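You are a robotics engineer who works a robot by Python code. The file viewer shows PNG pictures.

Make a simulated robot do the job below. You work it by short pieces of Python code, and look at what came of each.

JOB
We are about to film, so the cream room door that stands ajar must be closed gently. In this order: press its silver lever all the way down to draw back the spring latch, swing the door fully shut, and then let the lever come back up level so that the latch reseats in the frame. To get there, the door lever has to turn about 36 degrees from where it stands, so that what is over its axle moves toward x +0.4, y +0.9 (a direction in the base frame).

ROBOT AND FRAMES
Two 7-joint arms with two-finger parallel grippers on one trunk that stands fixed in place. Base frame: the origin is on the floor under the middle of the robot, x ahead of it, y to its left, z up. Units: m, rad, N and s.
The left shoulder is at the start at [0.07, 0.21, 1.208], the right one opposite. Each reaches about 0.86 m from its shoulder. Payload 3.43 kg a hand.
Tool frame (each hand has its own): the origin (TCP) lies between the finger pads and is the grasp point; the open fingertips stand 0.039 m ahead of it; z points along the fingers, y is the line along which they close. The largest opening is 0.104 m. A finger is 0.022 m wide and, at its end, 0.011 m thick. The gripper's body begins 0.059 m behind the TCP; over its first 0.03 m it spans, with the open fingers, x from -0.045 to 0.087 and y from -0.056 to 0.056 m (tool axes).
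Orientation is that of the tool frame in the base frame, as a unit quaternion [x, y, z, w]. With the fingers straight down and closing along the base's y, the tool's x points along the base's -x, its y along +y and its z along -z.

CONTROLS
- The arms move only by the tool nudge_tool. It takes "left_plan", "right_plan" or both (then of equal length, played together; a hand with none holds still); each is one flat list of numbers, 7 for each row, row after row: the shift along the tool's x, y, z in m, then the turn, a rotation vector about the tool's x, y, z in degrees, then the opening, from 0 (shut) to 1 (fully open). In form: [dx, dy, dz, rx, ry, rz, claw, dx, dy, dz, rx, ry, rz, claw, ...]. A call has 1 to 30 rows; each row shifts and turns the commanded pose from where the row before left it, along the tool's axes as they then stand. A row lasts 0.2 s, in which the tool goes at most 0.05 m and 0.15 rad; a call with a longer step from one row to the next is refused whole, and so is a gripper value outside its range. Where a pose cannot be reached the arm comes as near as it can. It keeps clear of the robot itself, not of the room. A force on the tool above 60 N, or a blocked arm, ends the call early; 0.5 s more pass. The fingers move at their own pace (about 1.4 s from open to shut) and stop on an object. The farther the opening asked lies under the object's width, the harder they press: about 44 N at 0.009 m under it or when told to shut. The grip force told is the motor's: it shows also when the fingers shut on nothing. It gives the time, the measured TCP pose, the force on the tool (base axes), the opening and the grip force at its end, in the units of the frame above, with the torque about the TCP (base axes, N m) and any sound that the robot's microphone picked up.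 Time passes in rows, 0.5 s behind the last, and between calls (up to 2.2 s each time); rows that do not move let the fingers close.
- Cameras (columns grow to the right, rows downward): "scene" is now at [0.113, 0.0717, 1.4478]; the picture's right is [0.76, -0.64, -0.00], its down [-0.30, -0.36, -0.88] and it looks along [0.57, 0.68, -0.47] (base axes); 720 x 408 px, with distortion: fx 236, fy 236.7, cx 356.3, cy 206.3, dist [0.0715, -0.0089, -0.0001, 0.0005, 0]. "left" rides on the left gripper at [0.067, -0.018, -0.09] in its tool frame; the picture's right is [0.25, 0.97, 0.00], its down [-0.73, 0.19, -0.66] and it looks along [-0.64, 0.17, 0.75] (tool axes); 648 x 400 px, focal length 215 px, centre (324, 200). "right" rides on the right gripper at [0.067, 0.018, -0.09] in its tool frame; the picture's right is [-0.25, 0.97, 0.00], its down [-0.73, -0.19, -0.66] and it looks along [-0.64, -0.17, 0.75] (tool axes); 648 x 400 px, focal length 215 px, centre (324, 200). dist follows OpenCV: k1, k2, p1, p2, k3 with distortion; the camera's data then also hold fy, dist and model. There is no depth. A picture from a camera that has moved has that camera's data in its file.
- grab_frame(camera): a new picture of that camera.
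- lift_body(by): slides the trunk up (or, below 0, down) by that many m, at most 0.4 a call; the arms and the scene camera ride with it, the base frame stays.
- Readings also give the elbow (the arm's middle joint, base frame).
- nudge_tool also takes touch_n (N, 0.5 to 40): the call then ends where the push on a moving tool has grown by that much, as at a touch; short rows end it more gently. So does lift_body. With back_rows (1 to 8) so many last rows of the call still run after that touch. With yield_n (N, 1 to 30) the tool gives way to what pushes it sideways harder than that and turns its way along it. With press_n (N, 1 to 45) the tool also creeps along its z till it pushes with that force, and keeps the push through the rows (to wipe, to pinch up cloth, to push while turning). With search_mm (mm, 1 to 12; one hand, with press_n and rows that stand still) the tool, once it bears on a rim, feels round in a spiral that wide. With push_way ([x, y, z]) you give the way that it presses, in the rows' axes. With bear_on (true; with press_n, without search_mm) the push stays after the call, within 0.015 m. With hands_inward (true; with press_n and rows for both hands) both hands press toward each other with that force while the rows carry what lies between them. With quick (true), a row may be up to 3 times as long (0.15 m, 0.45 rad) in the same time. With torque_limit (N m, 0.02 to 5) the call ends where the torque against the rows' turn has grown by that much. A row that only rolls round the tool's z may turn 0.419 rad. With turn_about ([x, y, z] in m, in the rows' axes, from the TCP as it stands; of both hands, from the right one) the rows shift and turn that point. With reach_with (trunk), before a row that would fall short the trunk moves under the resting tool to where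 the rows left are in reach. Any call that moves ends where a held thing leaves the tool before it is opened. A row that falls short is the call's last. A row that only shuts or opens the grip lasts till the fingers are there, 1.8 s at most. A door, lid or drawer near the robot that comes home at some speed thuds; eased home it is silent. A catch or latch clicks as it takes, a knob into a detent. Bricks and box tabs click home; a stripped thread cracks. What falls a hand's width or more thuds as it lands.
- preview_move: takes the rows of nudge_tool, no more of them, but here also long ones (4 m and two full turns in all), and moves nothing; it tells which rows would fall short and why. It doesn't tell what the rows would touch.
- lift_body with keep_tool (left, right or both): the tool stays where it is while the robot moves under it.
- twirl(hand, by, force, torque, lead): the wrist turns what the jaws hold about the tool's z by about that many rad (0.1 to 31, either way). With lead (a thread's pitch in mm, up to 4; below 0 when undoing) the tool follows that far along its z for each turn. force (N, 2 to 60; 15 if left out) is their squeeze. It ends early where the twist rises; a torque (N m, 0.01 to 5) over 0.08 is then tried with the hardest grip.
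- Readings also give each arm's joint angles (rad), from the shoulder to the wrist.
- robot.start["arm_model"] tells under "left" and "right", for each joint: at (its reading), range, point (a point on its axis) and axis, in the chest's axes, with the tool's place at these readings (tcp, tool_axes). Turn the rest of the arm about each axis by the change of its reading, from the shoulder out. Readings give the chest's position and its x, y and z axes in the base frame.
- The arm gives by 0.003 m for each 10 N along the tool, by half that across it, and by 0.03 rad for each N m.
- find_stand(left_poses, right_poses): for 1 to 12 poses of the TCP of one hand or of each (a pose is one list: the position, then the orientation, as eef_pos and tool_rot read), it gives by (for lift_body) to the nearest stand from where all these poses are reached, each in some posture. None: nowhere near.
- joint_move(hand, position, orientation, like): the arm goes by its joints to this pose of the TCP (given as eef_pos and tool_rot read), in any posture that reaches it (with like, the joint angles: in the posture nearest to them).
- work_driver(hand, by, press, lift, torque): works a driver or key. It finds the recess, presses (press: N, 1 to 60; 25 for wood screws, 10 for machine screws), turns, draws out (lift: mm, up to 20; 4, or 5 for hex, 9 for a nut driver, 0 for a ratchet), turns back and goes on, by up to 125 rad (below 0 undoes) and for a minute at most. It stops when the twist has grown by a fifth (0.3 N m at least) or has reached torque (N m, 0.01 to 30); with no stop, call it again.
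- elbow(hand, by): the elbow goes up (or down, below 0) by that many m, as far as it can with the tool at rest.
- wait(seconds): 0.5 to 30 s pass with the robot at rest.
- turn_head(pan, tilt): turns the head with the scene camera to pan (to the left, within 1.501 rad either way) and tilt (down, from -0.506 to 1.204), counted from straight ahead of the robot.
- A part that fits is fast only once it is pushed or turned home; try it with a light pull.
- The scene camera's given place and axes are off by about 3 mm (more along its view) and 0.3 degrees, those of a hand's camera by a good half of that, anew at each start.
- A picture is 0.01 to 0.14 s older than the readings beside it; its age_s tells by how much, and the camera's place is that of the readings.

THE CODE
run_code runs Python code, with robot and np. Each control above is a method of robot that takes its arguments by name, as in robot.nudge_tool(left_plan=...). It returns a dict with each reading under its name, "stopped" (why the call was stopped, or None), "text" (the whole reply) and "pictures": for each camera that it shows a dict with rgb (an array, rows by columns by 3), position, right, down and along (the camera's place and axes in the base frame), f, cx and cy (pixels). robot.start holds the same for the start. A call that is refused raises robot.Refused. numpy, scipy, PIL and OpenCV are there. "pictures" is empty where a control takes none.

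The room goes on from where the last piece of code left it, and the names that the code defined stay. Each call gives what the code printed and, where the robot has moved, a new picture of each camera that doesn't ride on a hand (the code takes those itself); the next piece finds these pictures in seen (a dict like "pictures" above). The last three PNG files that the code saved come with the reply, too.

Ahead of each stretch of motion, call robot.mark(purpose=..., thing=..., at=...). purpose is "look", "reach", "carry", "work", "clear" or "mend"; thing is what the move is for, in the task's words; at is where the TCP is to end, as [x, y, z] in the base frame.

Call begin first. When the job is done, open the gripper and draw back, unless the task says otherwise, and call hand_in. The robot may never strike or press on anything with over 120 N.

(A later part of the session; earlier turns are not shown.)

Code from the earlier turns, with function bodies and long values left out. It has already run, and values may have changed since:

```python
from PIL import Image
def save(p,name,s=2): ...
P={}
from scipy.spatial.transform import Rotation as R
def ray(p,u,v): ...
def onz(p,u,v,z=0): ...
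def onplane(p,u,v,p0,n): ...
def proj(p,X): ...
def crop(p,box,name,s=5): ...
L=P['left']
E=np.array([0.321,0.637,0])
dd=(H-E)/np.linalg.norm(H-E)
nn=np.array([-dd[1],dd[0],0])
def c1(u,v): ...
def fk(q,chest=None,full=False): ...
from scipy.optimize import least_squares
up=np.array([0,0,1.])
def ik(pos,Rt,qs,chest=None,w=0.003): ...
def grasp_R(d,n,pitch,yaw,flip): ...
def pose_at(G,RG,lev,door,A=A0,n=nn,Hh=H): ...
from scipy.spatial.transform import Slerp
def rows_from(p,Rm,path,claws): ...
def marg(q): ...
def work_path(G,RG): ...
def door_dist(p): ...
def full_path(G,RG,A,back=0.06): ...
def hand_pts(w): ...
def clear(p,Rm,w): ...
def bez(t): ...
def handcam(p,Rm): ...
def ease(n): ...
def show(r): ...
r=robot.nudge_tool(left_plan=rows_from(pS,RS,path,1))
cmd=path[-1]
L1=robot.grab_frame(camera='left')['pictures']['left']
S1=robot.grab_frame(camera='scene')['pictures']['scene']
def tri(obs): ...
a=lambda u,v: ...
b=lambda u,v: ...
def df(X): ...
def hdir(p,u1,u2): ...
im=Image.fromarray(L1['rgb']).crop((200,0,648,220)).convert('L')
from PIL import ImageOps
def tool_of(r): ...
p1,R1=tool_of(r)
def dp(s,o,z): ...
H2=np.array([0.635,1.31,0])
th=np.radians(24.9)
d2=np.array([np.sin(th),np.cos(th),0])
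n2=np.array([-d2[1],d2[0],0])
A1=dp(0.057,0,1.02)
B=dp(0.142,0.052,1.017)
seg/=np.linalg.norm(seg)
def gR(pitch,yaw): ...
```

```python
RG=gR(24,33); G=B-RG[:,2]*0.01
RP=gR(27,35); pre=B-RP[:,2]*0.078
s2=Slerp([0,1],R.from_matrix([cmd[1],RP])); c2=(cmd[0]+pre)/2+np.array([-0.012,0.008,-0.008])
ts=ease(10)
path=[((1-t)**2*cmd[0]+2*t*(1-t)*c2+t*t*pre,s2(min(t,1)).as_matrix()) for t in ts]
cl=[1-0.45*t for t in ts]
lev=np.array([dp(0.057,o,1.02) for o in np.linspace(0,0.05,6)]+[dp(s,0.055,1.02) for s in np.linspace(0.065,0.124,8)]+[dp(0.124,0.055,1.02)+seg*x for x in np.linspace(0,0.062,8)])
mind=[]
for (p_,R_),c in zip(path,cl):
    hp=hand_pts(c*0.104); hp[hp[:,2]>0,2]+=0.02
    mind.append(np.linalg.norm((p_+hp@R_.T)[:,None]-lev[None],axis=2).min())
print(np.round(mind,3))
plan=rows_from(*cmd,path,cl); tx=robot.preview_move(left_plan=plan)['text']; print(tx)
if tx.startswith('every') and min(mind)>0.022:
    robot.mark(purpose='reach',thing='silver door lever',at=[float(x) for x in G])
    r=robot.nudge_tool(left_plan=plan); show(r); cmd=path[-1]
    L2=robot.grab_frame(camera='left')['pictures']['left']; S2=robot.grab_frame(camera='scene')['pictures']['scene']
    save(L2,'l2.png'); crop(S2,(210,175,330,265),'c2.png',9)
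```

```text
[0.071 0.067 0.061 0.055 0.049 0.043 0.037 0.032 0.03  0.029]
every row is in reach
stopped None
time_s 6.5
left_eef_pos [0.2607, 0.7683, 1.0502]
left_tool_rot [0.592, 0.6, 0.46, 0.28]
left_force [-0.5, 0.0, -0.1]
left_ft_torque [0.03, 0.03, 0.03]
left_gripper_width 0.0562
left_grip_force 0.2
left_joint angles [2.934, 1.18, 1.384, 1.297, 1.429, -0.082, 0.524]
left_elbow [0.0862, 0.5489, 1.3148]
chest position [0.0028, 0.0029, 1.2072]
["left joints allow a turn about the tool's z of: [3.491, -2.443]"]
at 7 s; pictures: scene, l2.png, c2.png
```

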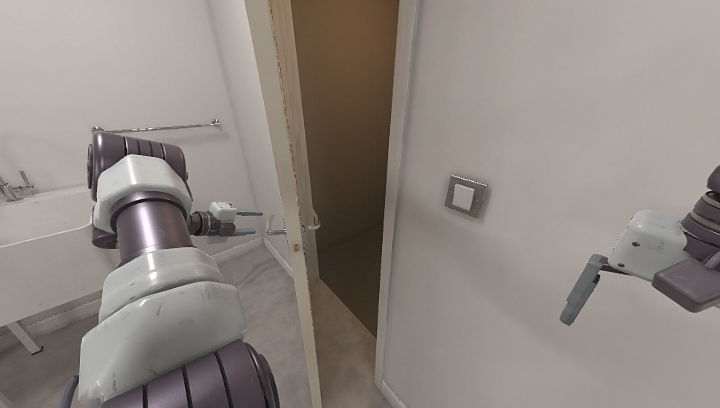

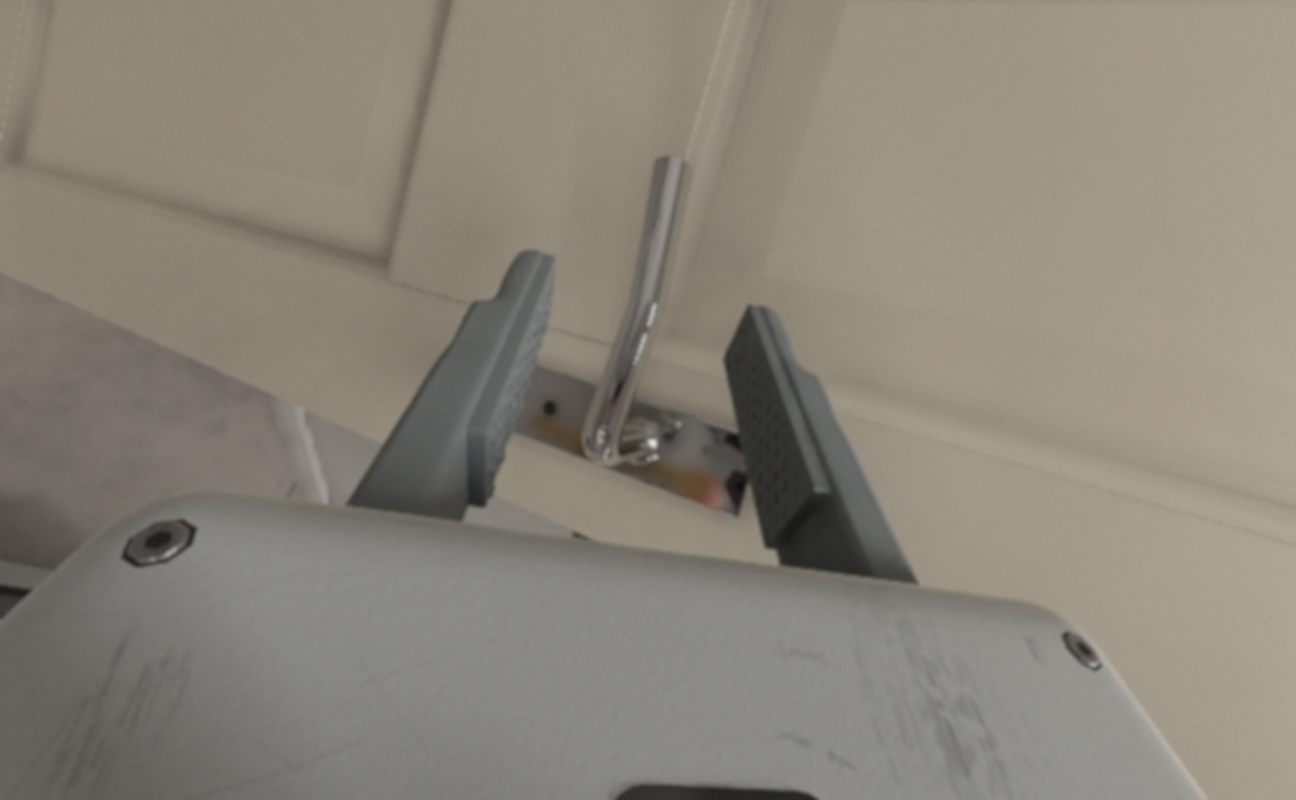

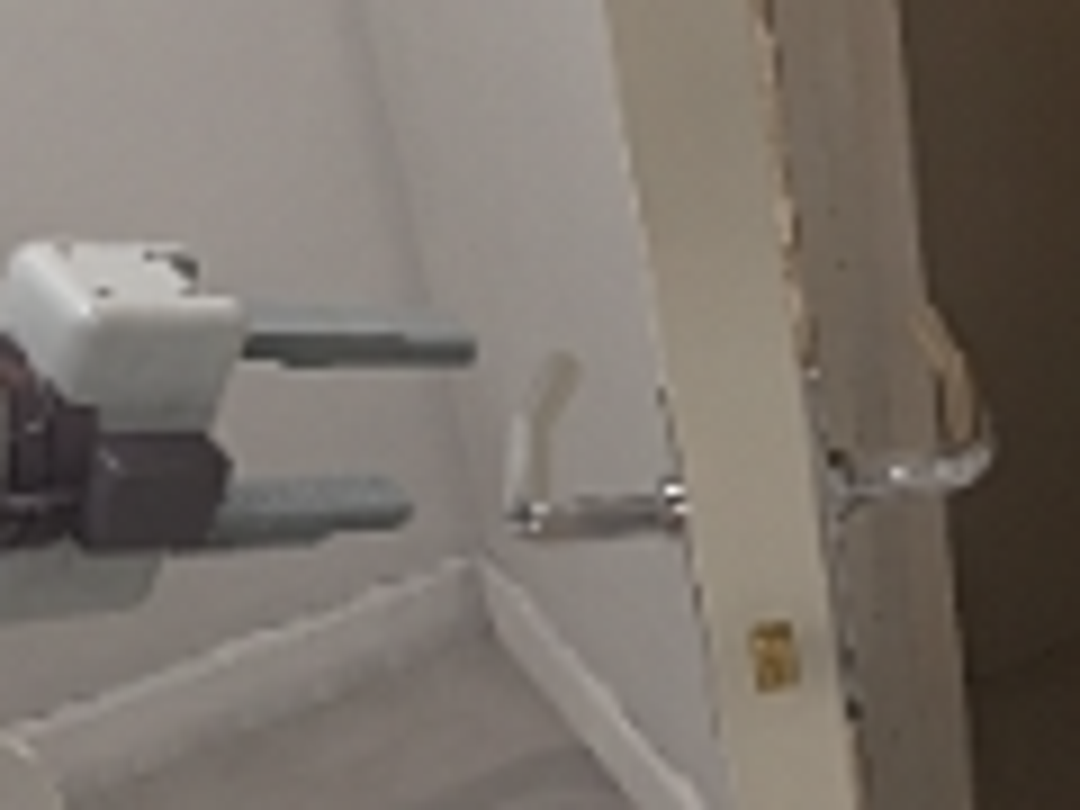

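```python
h=lambda u,v:(u/2-.5,v/2-.5)
pts={}
for n,obs in dict(key=[(L1,a(294,543)),(L2,h(550,408))],ptop=[(L1,a(638,1020)),(L2,h(738,516))],collar=[(L1,a(480,712)),(L2,h(642,440))],tip=[(L1,a(982,136)),(L2,h(672,163))],bend=[(L1,a(785,292)),(L2,h(647,305))],elbow=[(L1,a(470,530)),(L2,h(601,443))],panel=[(L1,h(544,176)),(L2,h(388,281))]).items():
    X,e=tri(obs);pts[n]=X;print(n,X.round(4),[round(float(x),4) for x in df(X)],e)
p2,R2=tool_of(r)
for sy,uvs in ((-1,[(555,257),(549,318),(489,505),(485,432)]),(1,[(750,306),(725,360),(768,545),(815,494)])):
    for u,v in uvs:
        X=onplane(L2,*h(u,v),p2+R2[:,1]*sy*0.0281,R2[:,1]); print(sy,R2.T@(X-p2))
print('dia',35/2/215.4*np.dot(pts['bend']-L2['position'],L2['along']))
print(hdir(L2,h(388,281),h(452,0)))
print((proj(S2,[p2+R2@np.array([0,s*0.033,0.039]) for s in (1,-1)]+[pts['tip'],pts['bend'],pts['collar']])+.5-[210,175])*9)
```

```text
key [0.344 0.69  0.961] [0.0583, 0.0003, 0.9613] [0.0009, 0.0009]
ptop [0.338 0.672 1.078] [0.0387, -0.0019, 1.0784] [0.0, 0.0]
collar [0.343 0.691 1.019] [0.0585, 0.0018, 1.0188] [0.0019, 0.0019]
tip [0.345 0.82  1.016] [0.1766, 0.052, 1.0158] [0.0006, 0.0006]
bend [0.315 0.771 1.024] [0.1202, 0.0594, 1.0243] [0.0011, 0.0011]
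elbow [0.302 0.712 1.017] [0.0609, 0.0471, 1.0167] [0.0007, 0.0007]
panel [0.366 0.729 0.817] [0.1024, -0.0035, 0.8168] [0.0001, 0.0001]
-1 [ 0.022 -0.028  0.011]
-1 [ 0.004 -0.028  0.014]
-1 [ 0.    -0.028 -0.044]
-1 [ 0.022 -0.028 -0.047]
1 [0.014 0.028 0.027]
1 [-0.006  0.028  0.027]
1 [-0.006  0.028 -0.04 ]
1 [ 0.014  0.028 -0.041]
dia 0.013347872629798413
(array([ 0.41 ,  0.912, -0.   ]), np.float64(24.209371589117147))
[[482.112 364.627]
 [419.999 522.22 ]
 [547.85  394.131]
 [518.165 453.563]
 [689.872 533.016]]
at 7 s; pictures: none, as the robot has not moved
```

```python
def adj(p,x):
    M=np.stack([p['right'],p['down'],p['along']],1); M2=M@R.from_rotvec(x[3:6]).as_matrix()
    q=dict(p); q['position']=p['position']+M@x[:3]; q['right'],q['down'],q['along']=M2.T
    q['f']=p['f']*(1+x[6]); q['fy']=p.get('fy',p['f'])*(1+x[6]); return q
cams=dict(L=L,L1=L1,L2=L2,S1=S1,S2=S2)
b2=lambda u,v:(210+u/9-.5,175+v/9-.5)
F=dict(key=[('L1',a(294,543),.5),('L2',h(550,408),.5)],
 ptop=[('L1',a(638,1020),.6),('L2',h(738,516),.7),('L',c1(437,882),1)],
 pbot=[('L1',a(115,505),.7),('L',c1(342,618),1)],
 collar=[('L1',a(480,712),1.5),('L2',h(642,440),2),('S1',b(485,503),.7)],
 tip=[('L1',a(982,136),1),('L2',h(672,163),1.5),('S1',b(318,292),1)],
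 bend=[('L1',a(785,292),1.5),('L2',h(647,305),2.5),('S1',b(265,385),1.5)],
 elbow=[('L1',a(470,530),2),('L2',h(601,443),2),('S1',b(280,515),1.2)],
 latch=[('L1',a(147,932),1.5),('S1',b(643,742),.7),('L',c1(253,700),1)],
 panel=[('L1',h(544,176),1),('L2',h(388,281),1)])
names=list(F); X0=np.array([tri([(cams[c],uv) for c,uv,_ in F[n]])[0] for n in names])
fing=[('L1',p1,R1,0.0519,[(-1,[(477,224),(478,290),(374,448),(354,375)]),(1,[(814,311),(784,358),(852,527),(908,477)])]),('L2',p2,R2,0.0281,[(-1,[(555,257),(549,318),(489,505),(485,432)]),(1,[(750,306),(725,360),(768,545),(815,494)])])]
def res(x):
    C={k:adj(v,x[:7] if k[0]=='L' else x[7:14]) for k,v in cams.items()}
    hw,zt,zb,dy=x[14:18]; X=x[18:].reshape(-1,3)
    o=list(x[:3]/0.002)+list(x[3:6]/0.0035)+[x[6]/0.005]+list(x[7:10]/[0.003,0.003,0.006])+list(x[10:13]/0.0055)+[x[13]/0.005,(hw-0.0105)/0.001,(zt-0.038)/0.002,dy/0.002]
    for n,Xi in zip(names,X):
        for c,uv,s in F[n]: o+=list((proj(C[c],Xi)[0]-uv)/s)
    for c,p_,R_,w,ff in fing:
        for sy,uvs in ff:
            for (xx,zz),uv in zip(((hw,zt),(-hw,zt),(-hw,zb),(hw,zb)),uvs):
                o+=list((proj(C[c],p_+R_@np.array([xx,sy*(w+dy),zz]))[0]-h(*uv))/1.5)
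    for s,uv in ((1,(476,345)),(-1,(411,503))): o+=list((proj(C['S2'],p2+R2@np.array([0,s*0.033,0.039]))[0]-b2(*uv))/0.8)
    return np.array(o)
sol=least_squares(res,np.r_[np.zeros(14),0.0105,0.038,-0.033,0,X0.ravel()],x_scale=0.003)
xs=sol.x; print(sol.cost,len(sol.fun),(xs[:18]*1000).round(1))
PT=dict(zip(names,xs[18:].reshape(-1,3)))
for n in names: print(n,(PT[n]*1000).round(1),(df(PT[n])*1000).round(1))
La=adj(L,xs[:7]);L1a=adj(L1,xs[:7]);L2a=adj(L2,xs[:7])
print(hdir(L1a,h(544,176),h(848,4)),hdir(L1a,h(686,289),h(1096,2)),hdir(L2a,h(388,281),h(452,0)),hdir(La,c1(130,92),c1(540,482)))
for uv in [(545,485),(640,635),(800,885),(1000,1190)]: print(onplane(La,*c1(*uv),[0.635,0,0],np.array([1.,0,0])))
print(onz(La,*h(632,254)),onz(adj(S1,xs[7:14]),*h(752,770)))
```

```text
78.18594115294322 101 [ -0.    0.   -1.   -4.3   3.2  -1.3   0.6   0.6   2.8  -0.5  -6.6   1.   -1.7  -0.4  10.4  36.7 -35.1   2.9]
key [343.7 690.  963. ] [ 57.7   0.7 963. ]
ptop [ 336.7  671.8 1079.9] [  38.2   -0.3 1079.9]
pbot [333.6 671.8 931. ] [ 36.9   2.6 931. ]
collar [ 339.3  691.9 1021.6] [  57.7    5.5 1021.6]
tip [ 348.5  820.1 1015.1] [ 178.6   48.8 1015.1]
bend [ 317.4  770.8 1024. ] [ 120.9   57.4 1024. ]
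elbow [ 300.6  712.5 1019.5] [  60.8   49.1 1019.5]
latch [ 336.4  618.6 1000.1] [ -10.6  -21.5 1000.1]
panel [364.8 728.4 819.4] [101.3  -3.1 819.4]
(array([ 0.42 ,  0.907, -0.   ]), np.float64(24.851521051227426)) (array([ 0.438,  0.899, -0.   ]), np.float64(25.95393188221261)) (array([ 0.411,  0.912, -0.   ]), np.float64(24.237464573472465)) (array([ 0.404,  0.915, -0.   ]), np.float64(23.825090333200812))
[0.635 1.348 0.007]
[0.635 1.328 0.35 ]
[0.635 1.309 0.713]
[0.635 1.299 0.981]
[0.631 0.55  0.   ] [0.637 0.533 0.   ]
at 7 s; pictures: none, as the robot has not moved
```

```python
th=np.radians(24.6); d2=np.array([np.sin(th),np.cos(th),0]); n2=np.array([-d2[1],d2[0],0])
A1=dp(0.0577,0,1.0215); B=dp(0.142,0.053,1.0195); seg=dp(0.179,0.048,1.015)-dp(0.121,0.056,1.023); seg/=np.linalg.norm(seg)
RG=gR(24,33); G=B-RG[:,2]*0.009
s2=Slerp([0,1],R.from_matrix([cmd[1],RG])); ts=ease(7)
path=[(cmd[0]+(G-cmd[0])*t,s2(min(t,1)).as_matrix()) for t in ts]; cl=[0.55-0.15*t for t in ts]
print([round(clear(p_,R_,c*0.104+0.006),4) for (p_,R_),c in zip(path,cl)])
plan=rows_from(*cmd,path,cl)+[0,0,0,0,0,0,0]; tx=robot.preview_move(left_plan=plan)['text']; print(tx)
if tx.startswith('every'):
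    robot.mark(purpose='reach',thing='silver door lever',at=[float(x) for x in G])
    r=robot.nudge_tool(left_plan=plan); show(r); cmd=path[-1]; print(G)
    L3=robot.grab_frame(camera='left')['pictures']['left']; S3=robot.grab_frame(camera='scene')['pictures']['scene']
    save(L3,'l2.png'); crop(S3,(210,175,330,265),'c2.png',9)
```

```text
[np.float64(0.0513), np.float64(0.0455), np.float64(0.0367), np.float64(0.0279), np.float64(0.0191), np.float64(0.0132), np.float64(0.0103)]
every row is in reach
stopped None
time_s 9.2
left_eef_pos [0.3224, 0.7859, 1.0244]
left_tool_rot [0.583, 0.595, 0.458, 0.309]
left_force [0.5, -0.1, 2.5]
left_ft_torque [-0.07, 0.1, 0.11]
left_gripper_width 0.0162
left_grip_force 37.2
left_joint angles [2.726, 1.283, 1.714, 1.08, 1.323, -0.073, 0.67]
left_elbow [0.1037, 0.5581, 1.2732]
chest position [0.0033, 0.003, 1.2085]
["left joints allow a turn about the tool's z of: [3.665, -2.269]"]
[0.322 0.787 1.023]
at 9 s; pictures: scene, l2.png, c2.png
```

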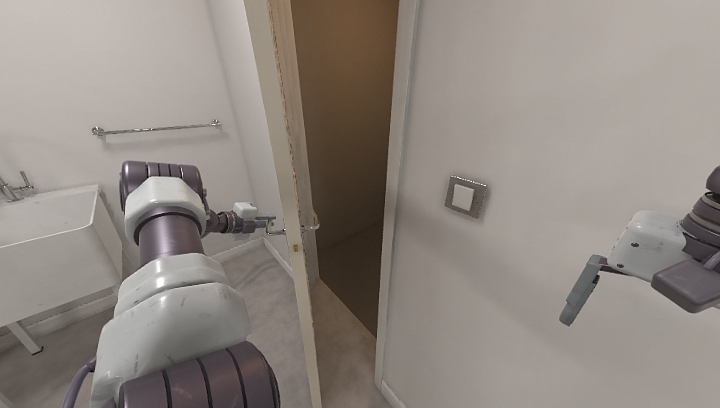

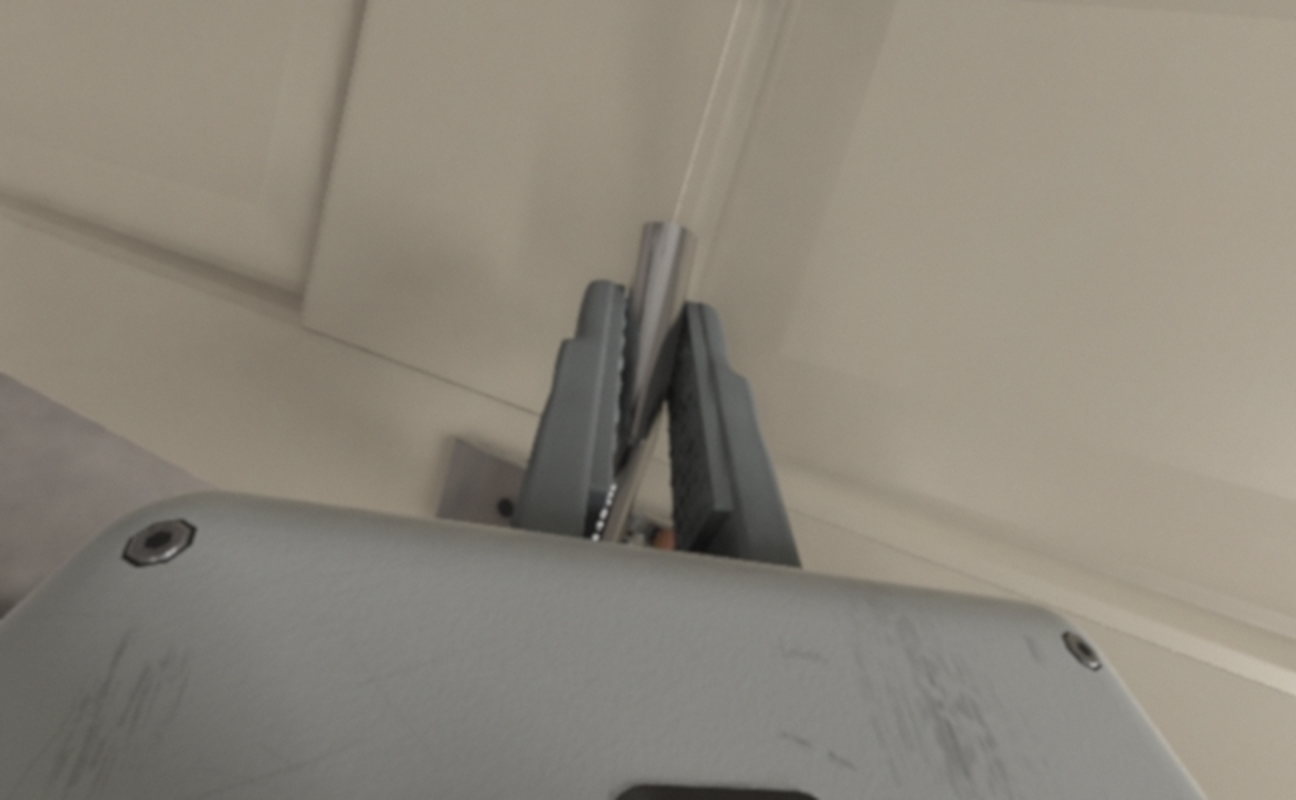

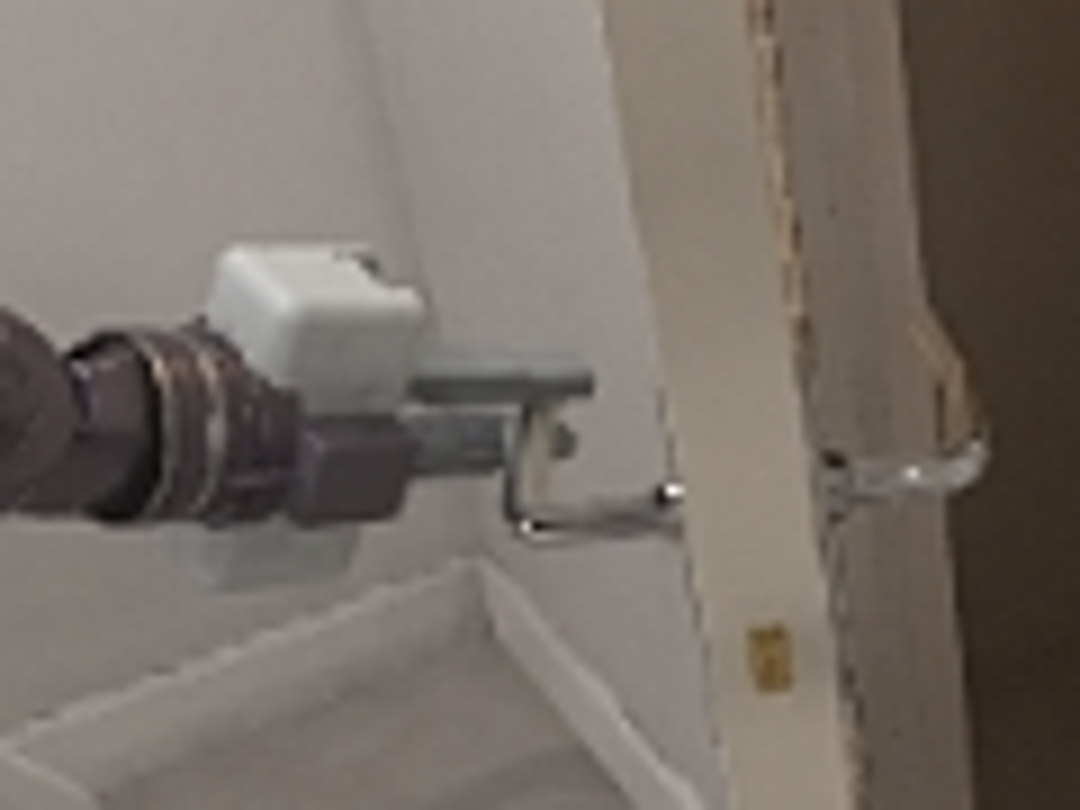

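```python
H2=np.array([0.632,1.315,0])
off=np.zeros(3)
def PA(l,d_,g=None):
    p_,R_=pose_at(G if g is None else g,RG,l,d_,A1,n2,H2); return p_,R_
def state(r,l,d_):
    Rd=R.from_rotvec(up*np.radians(d_)).as_matrix(); n=Rd@n2; d=Rd@d2; A=H2+Rd@(A1-H2)
    p,Rm=tool_of(r); f=np.array(r['left_force']); tq=np.array(r['left_ft_torque'])
    rad=d*np.cos(np.radians(l))-up*np.sin(np.radians(l)); tan=np.cross(n,rad)
    g0=G-A1; g=Rd.T@(p-A)
    ang=np.degrees(np.arctan2(-g[2],g@d2)-np.arctan2(-g0[2],g0@d2))
    print('F rad,tan,n',np.round([f@rad,f@tan,f@n],1),'F d,z',np.round([f@d,f[2]],1),'axle torque',round((np.cross(p-A,f)+tq)@n,2),'lever by pos',round(ang,1),'by rot',round(np.degrees(R.from_matrix(Rd.T@Rm@RG.T).as_rotvec()@n2),1),'err mm',((p-cmd[0])*1000).round(1))
def pics(box=(210,175,330,265),s=9):
    global Lc,Sc
    Lc=robot.grab_frame(camera='left')['pictures']['left']; Sc=robot.grab_frame(camera='scene')['pictures']['scene']
    save(Lc,'l2.png'); crop(Sc,box,'c2.png',s)
path=[PA(32*t,0) for t in ease(10)]
robot.mark(purpose='work',thing='press the silver lever all the way down',at=[float(x) for x in PA(37,0)[0]])
r=robot.nudge_tool(left_plan=rows_from(*cmd,path,0)); cmd=path[-1]; show(r); state(r,32,0); pics()
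```

```text
stopped None
time_s 11.7
left_eef_pos [0.318, 0.7778, 0.9826]
left_tool_rot [0.536, 0.722, 0.227, 0.374]
left_force [1.2, 2.2, 3.7]
left_ft_torque [0.04, 0.25, 0.0]
left_gripper_width 0.0162
left_grip_force 44.0
left_joint angles [2.749, 1.463, 1.915, 0.642, 1.264, 0.543, 1.306]
left_elbow [0.0805, 0.5635, 1.2149]
chest position [0.0034, 0.0034, 1.2084]
["left joints allow a turn about the tool's z of: [4.363, -1.745]"]
F rad,tan,n [ 0.2 -4.5 -0.2] F d,z [2.5 3.7] axle torque -0.29 lever by pos 30.5 by rot 32.0 err mm [0.9 1.3 1.6]
at 12 s; pictures: scene, l2.png, c2.png
```

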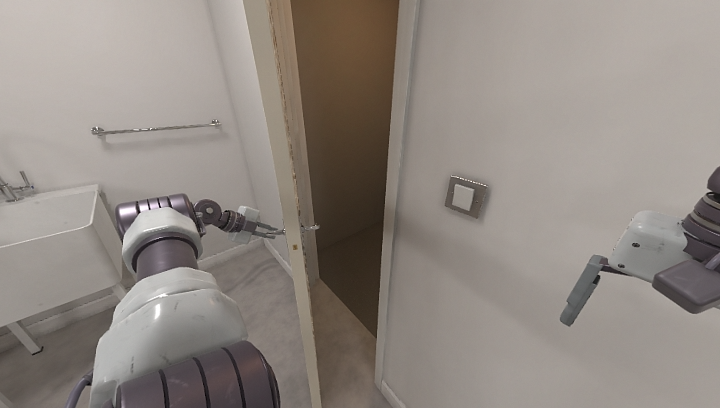

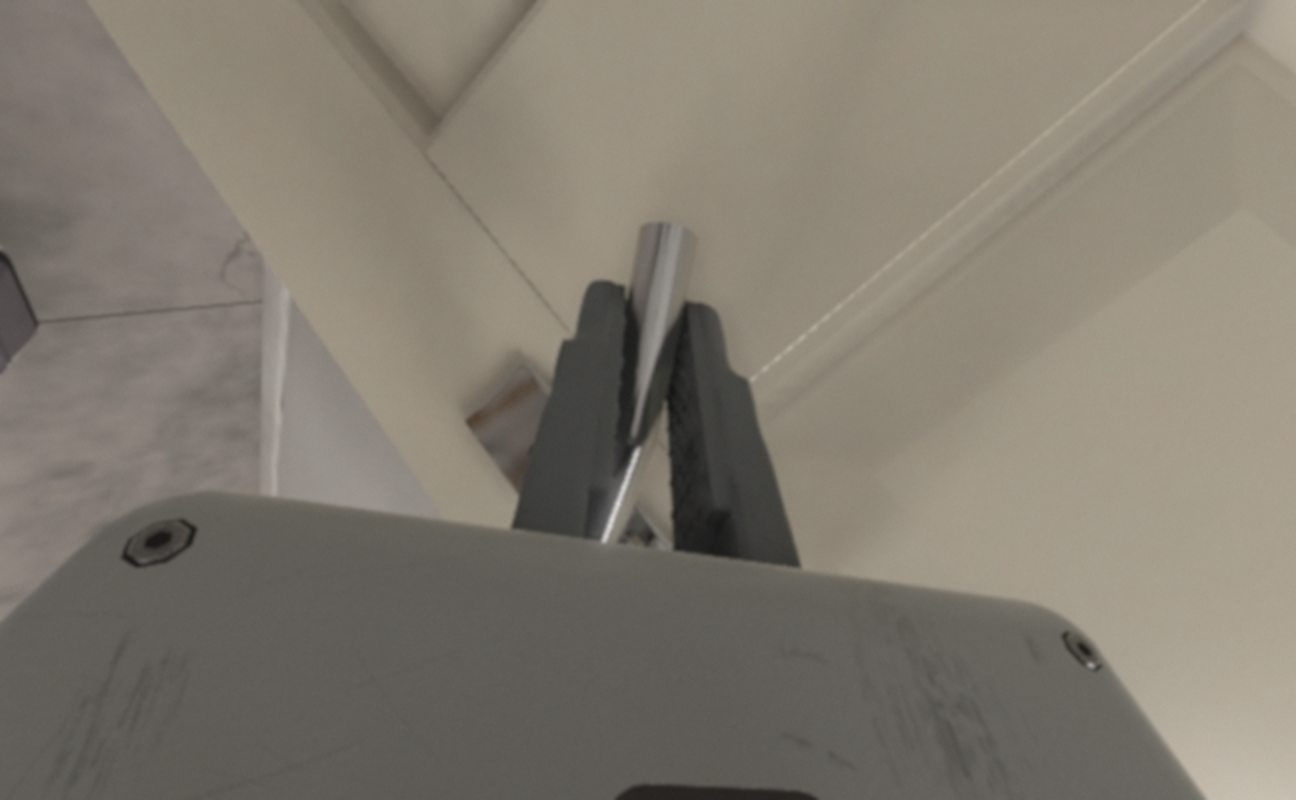

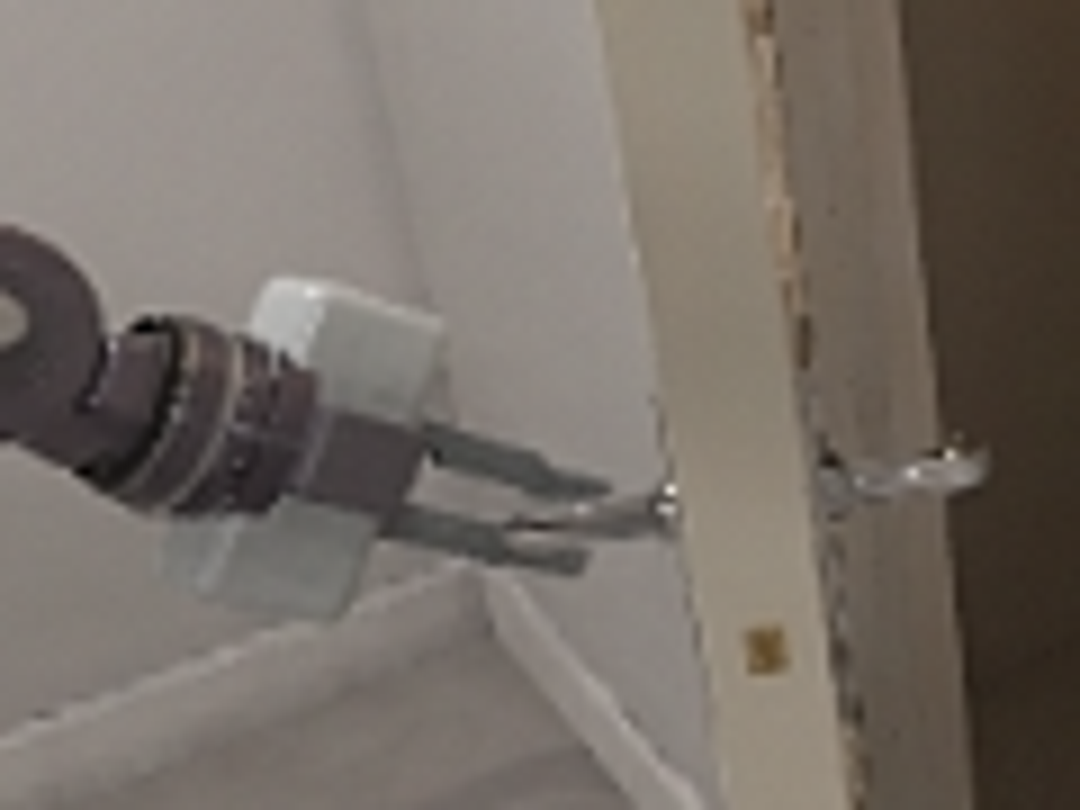

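```python
path=[PA(l,0) for l in (33.5,35,36.3,37.3,38)]
plan=rows_from(*cmd,path,0); tx=robot.preview_move(left_plan=plan)['text']; print(tx)
r=robot.nudge_tool(left_plan=plan); cmd=path[-1]; show(r); state(r,38,0); pics()
```

```text
every row is in reach
stopped None
time_s 13.1
left_eef_pos [0.3148, 0.7743, 0.9758]
left_tool_rot [0.522, 0.739, 0.179, 0.385]
left_force [1.4, 2.4, 6.8]
left_ft_torque [-0.13, 0.47, 0.05]
left_gripper_width 0.0162
left_grip_force 43.8
left_joint angles [2.845, 1.546, 2.002, 0.513, 1.234, 0.785, 1.405]
left_elbow [0.077, 0.5623, 1.1876]
chest position [0.0024, 0.0035, 1.2089]
["left joints allow a turn about the tool's z of: [4.363, -1.571]"]
F rad,tan,n [-2.  -7.1 -0.3] F d,z [2.8 6.8] axle torque -0.25 lever by pos 36.4 by rot 38.2 err mm [-0.4  2.   1.6]
at 13 s; pictures: scene, l2.png, c2.png
```

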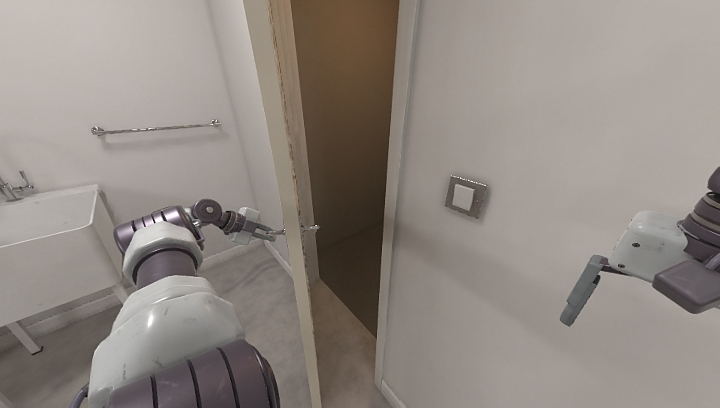

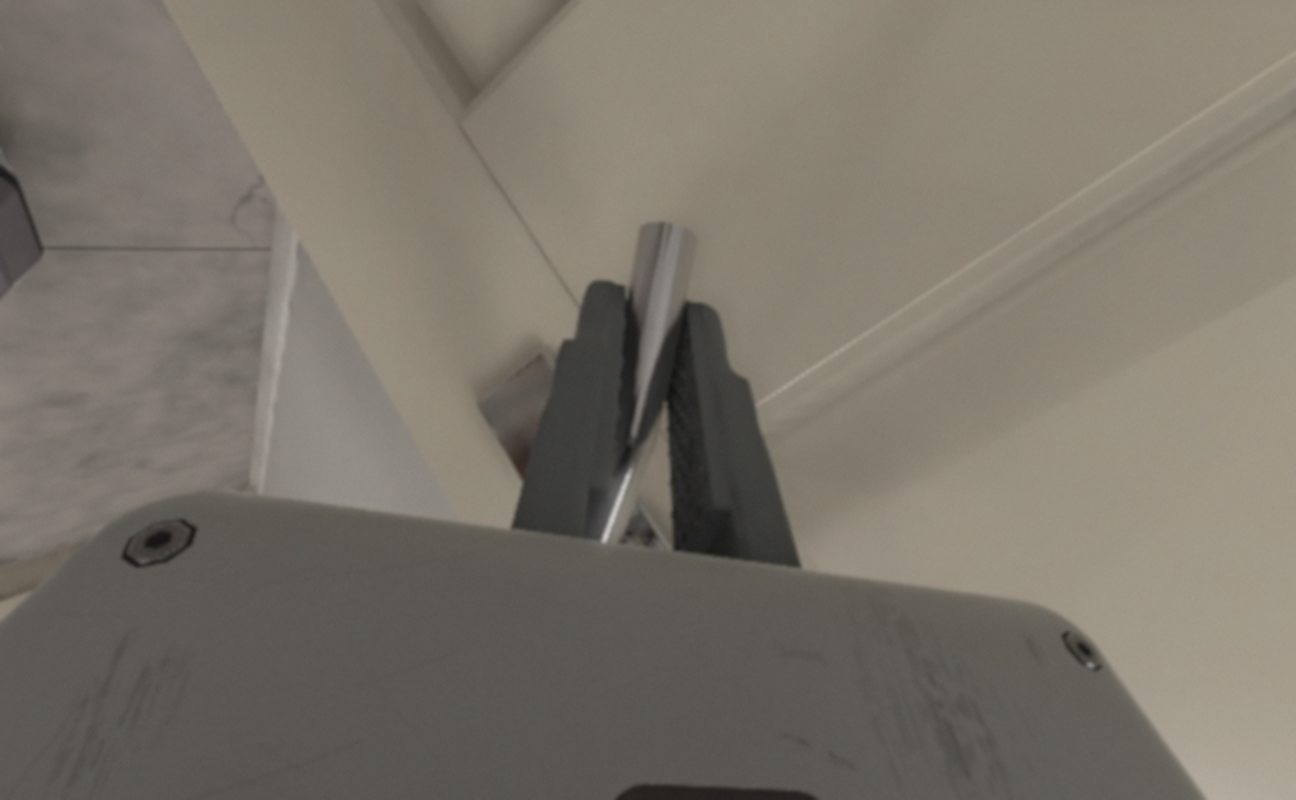

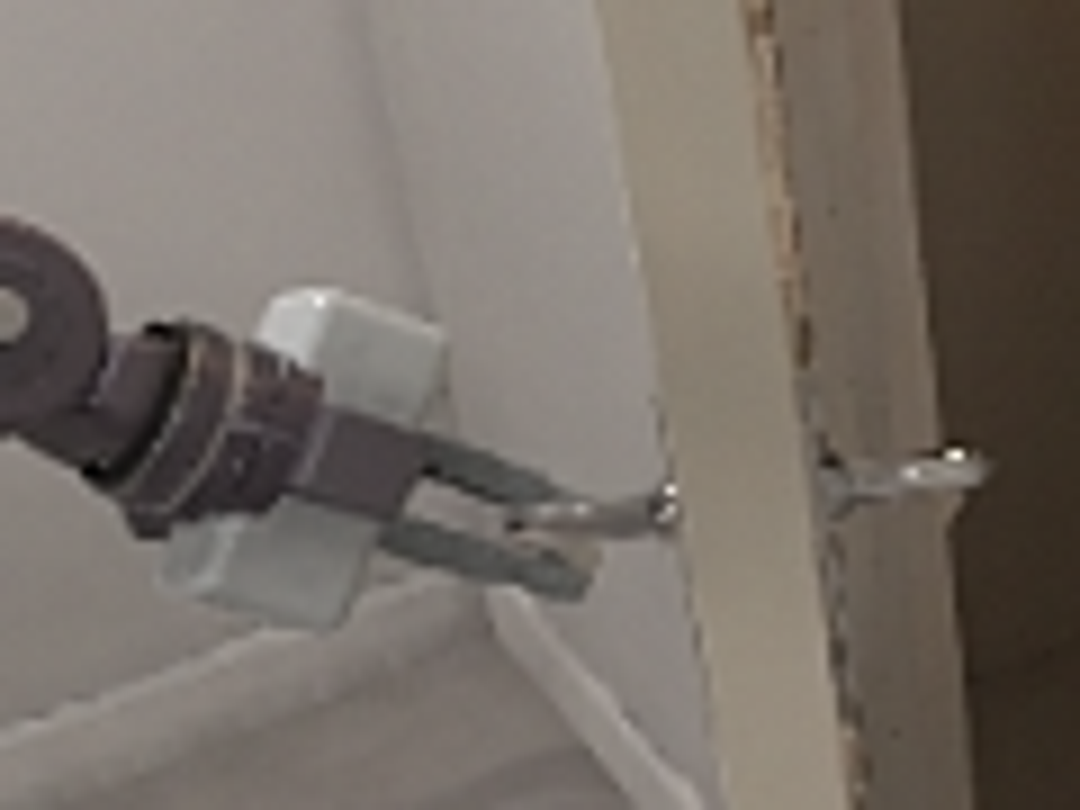

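```python
path=[PA(l,0) for l in (39,40,41)]
plan=rows_from(*cmd,path,0); tx=robot.preview_move(left_plan=plan)['text']; print(tx)
r=robot.nudge_tool(left_plan=plan); cmd=path[-1]; show(r); state(r,41,0)
```

```text
every row is in reach
stopped None
time_s 14.1
left_eef_pos [0.3155, 0.7727, 0.974]
left_tool_rot [0.518, 0.745, 0.159, 0.388]
left_force [0.2, 2.5, 4.5]
left_ft_torque [0.42, 0.13, 0.32]
left_gripper_width 0.0162
left_grip_force 44.2
left_joint angles [2.904, 1.595, 2.065, 0.44, 1.204, 0.935, 1.431]
left_elbow [0.074, 0.5633, 1.1723]
chest position [0.0023, 0.0033, 1.2089]
["left joints allow a turn about the tool's z of: [4.363, -1.571]"]
F rad,tan,n [-1.2 -4.9  0.9] F d,z [2.4 4.5] axle torque -0.72 lever by pos 37.9 by rot 40.6 err mm [1.3 2.7 3. ]
at 14 s; pictures: scene
```

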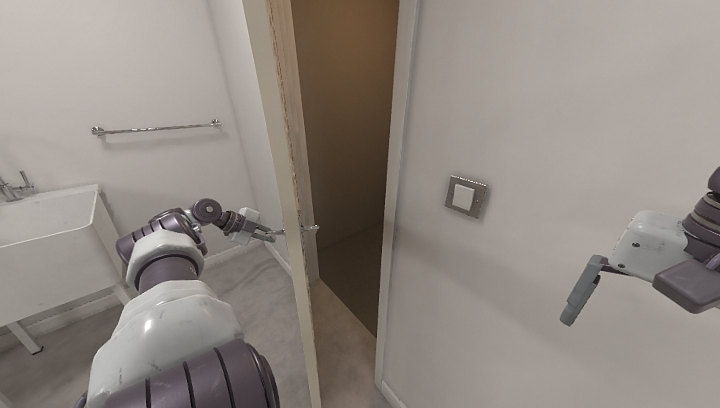

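```python
def PB(l,d_,o=(0,0),g=None):
    # o: small offset along the door (to the hinge) and up
    p_,R_=PA(l,d_,g); Rd=R.from_rotvec(up*np.radians(d_)).as_matrix()
    return p_+Rd@d2*o[0]+up*o[1],R_
full=[PB(41,x) for x in np.linspace(1,26,20)]+[PB(l,25) for l in (32,24,16,8,0)]+[PB(0,25,g=G-RG[:,2]*x) for x in (0.04,0.08,0.13)]
tx=robot.preview_move(left_plan=rows_from(*cmd,full,0))['text']; print(tx)
if tx.startswith('every'):
    path=[PB(41,11*t) for t in ease(13)]
    robot.mark(purpose='work',thing='swing the cream door shut with the lever held down',at=[float(x) for x in PB(41,24.8)[0]])
    r=robot.nudge_tool(left_plan=rows_from(*cmd,path,0)); cmd=path[-1]; show(r); state(r,41,11); pics((250,160,410,280),7)
```

```text
every row is in reach
stopped None
time_s 17.0
left_eef_pos [0.4244, 0.7215, 0.9727]
left_tool_rot [0.443, 0.792, 0.197, 0.371]
left_force [2.1, 5.7, 6.0]
left_ft_torque [0.25, 0.1, 0.15]
left_gripper_width 0.0162
left_grip_force 43.8
left_joint angles [2.45, 1.148, 2.269, 1.175, 0.915, 0.269, 1.288]
left_elbow [0.1618, 0.543, 1.2885]
chest position [0.0033, 0.0039, 1.2068]
["left joints allow a turn about the tool's z of: [4.712, -1.92]"]
F rad,tan,n [ 0.6 -8.5 -0.7] F d,z [6. 6.] axle torque -0.89 lever by pos 39.0 by rot 40.5 err mm [0.4 2.1 1.7]
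at 17 s; pictures: scene, l2.png, c2.png
```

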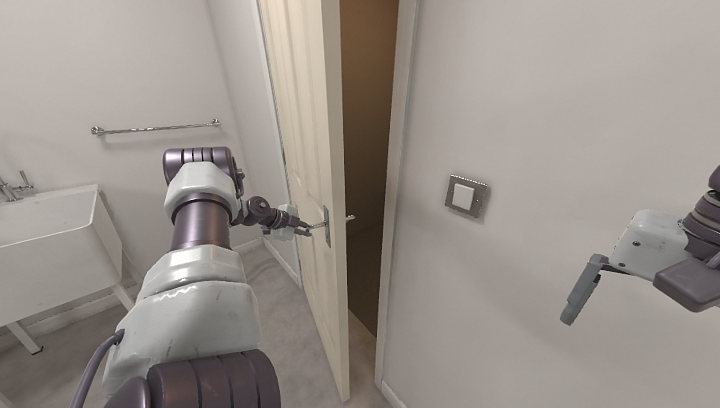

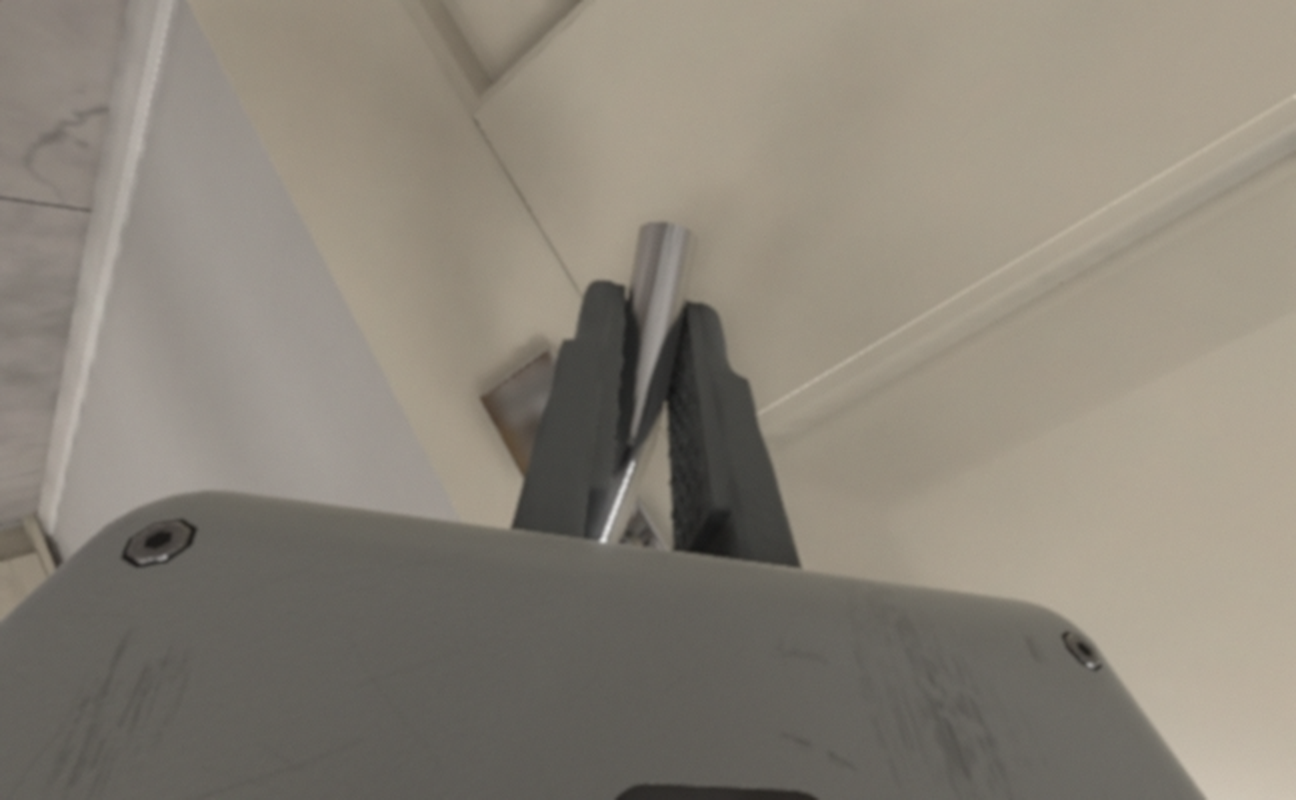

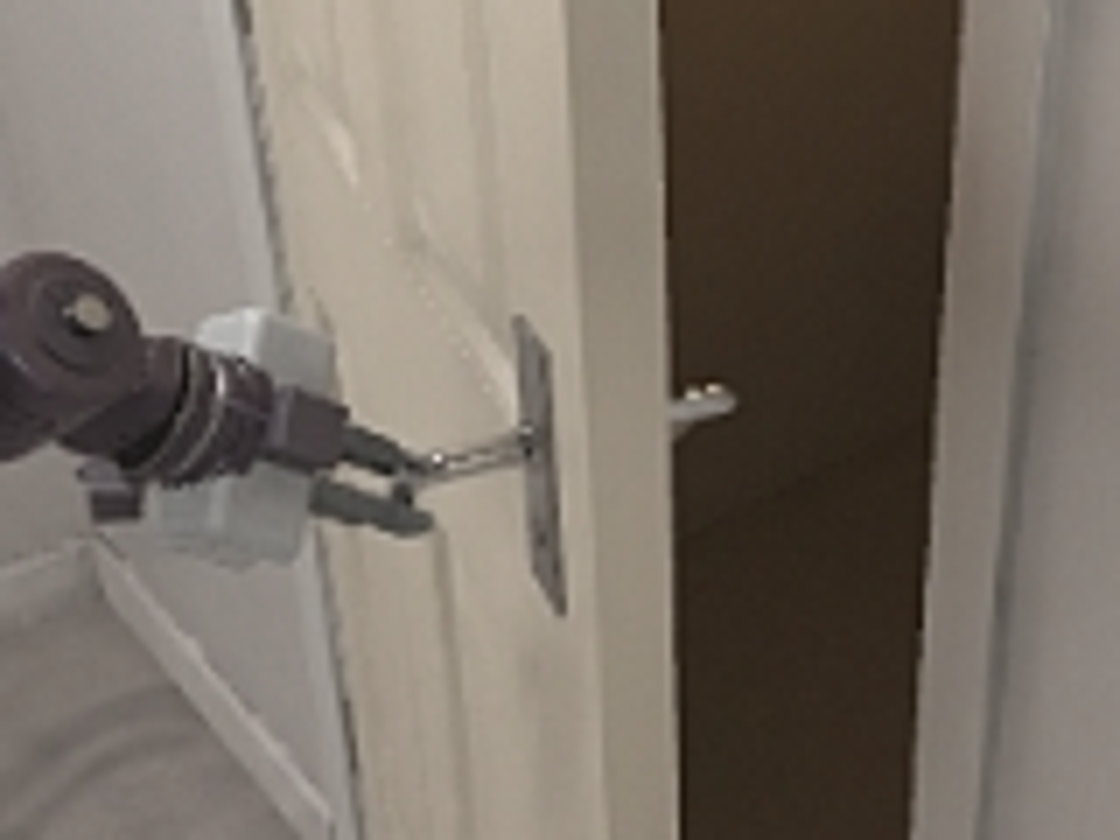

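```python
path=[PB(41,11+11.5*t) for t in ease(14)]
r=robot.nudge_tool(left_plan=rows_from(*cmd,path,0)); cmd=path[-1]; show(r); state(r,41,22.5); pics((280,140,440,260),7)
```

```text
stopped None
time_s 20.3
left_eef_pos [0.5467, 0.6903, 0.9733]
left_tool_rot [0.36, 0.832, 0.233, 0.353]
left_force [0.2, 2.7, 5.7]
left_ft_torque [0.15, -0.16, 0.11]
left_gripper_width 0.0162
left_grip_force 44.1
left_joint angles [2.098, 0.859, 2.499, 1.176, 0.761, -0.042, 1.679]
left_elbow [0.2712, 0.49, 1.299]
chest position [0.0051, 0.0032, 1.2085]
["left joints allow a turn about the tool's z of: [6.283, -1.222]"]
F rad,tan,n [-1.7 -6.1 -0.1] F d,z [2.7 5.7] axle torque -0.63 lever by pos 39.5 by rot 40.7 err mm [-0.2  0.4  2.3]
at 20 s; pictures: scene, l2.png, c2.png
```

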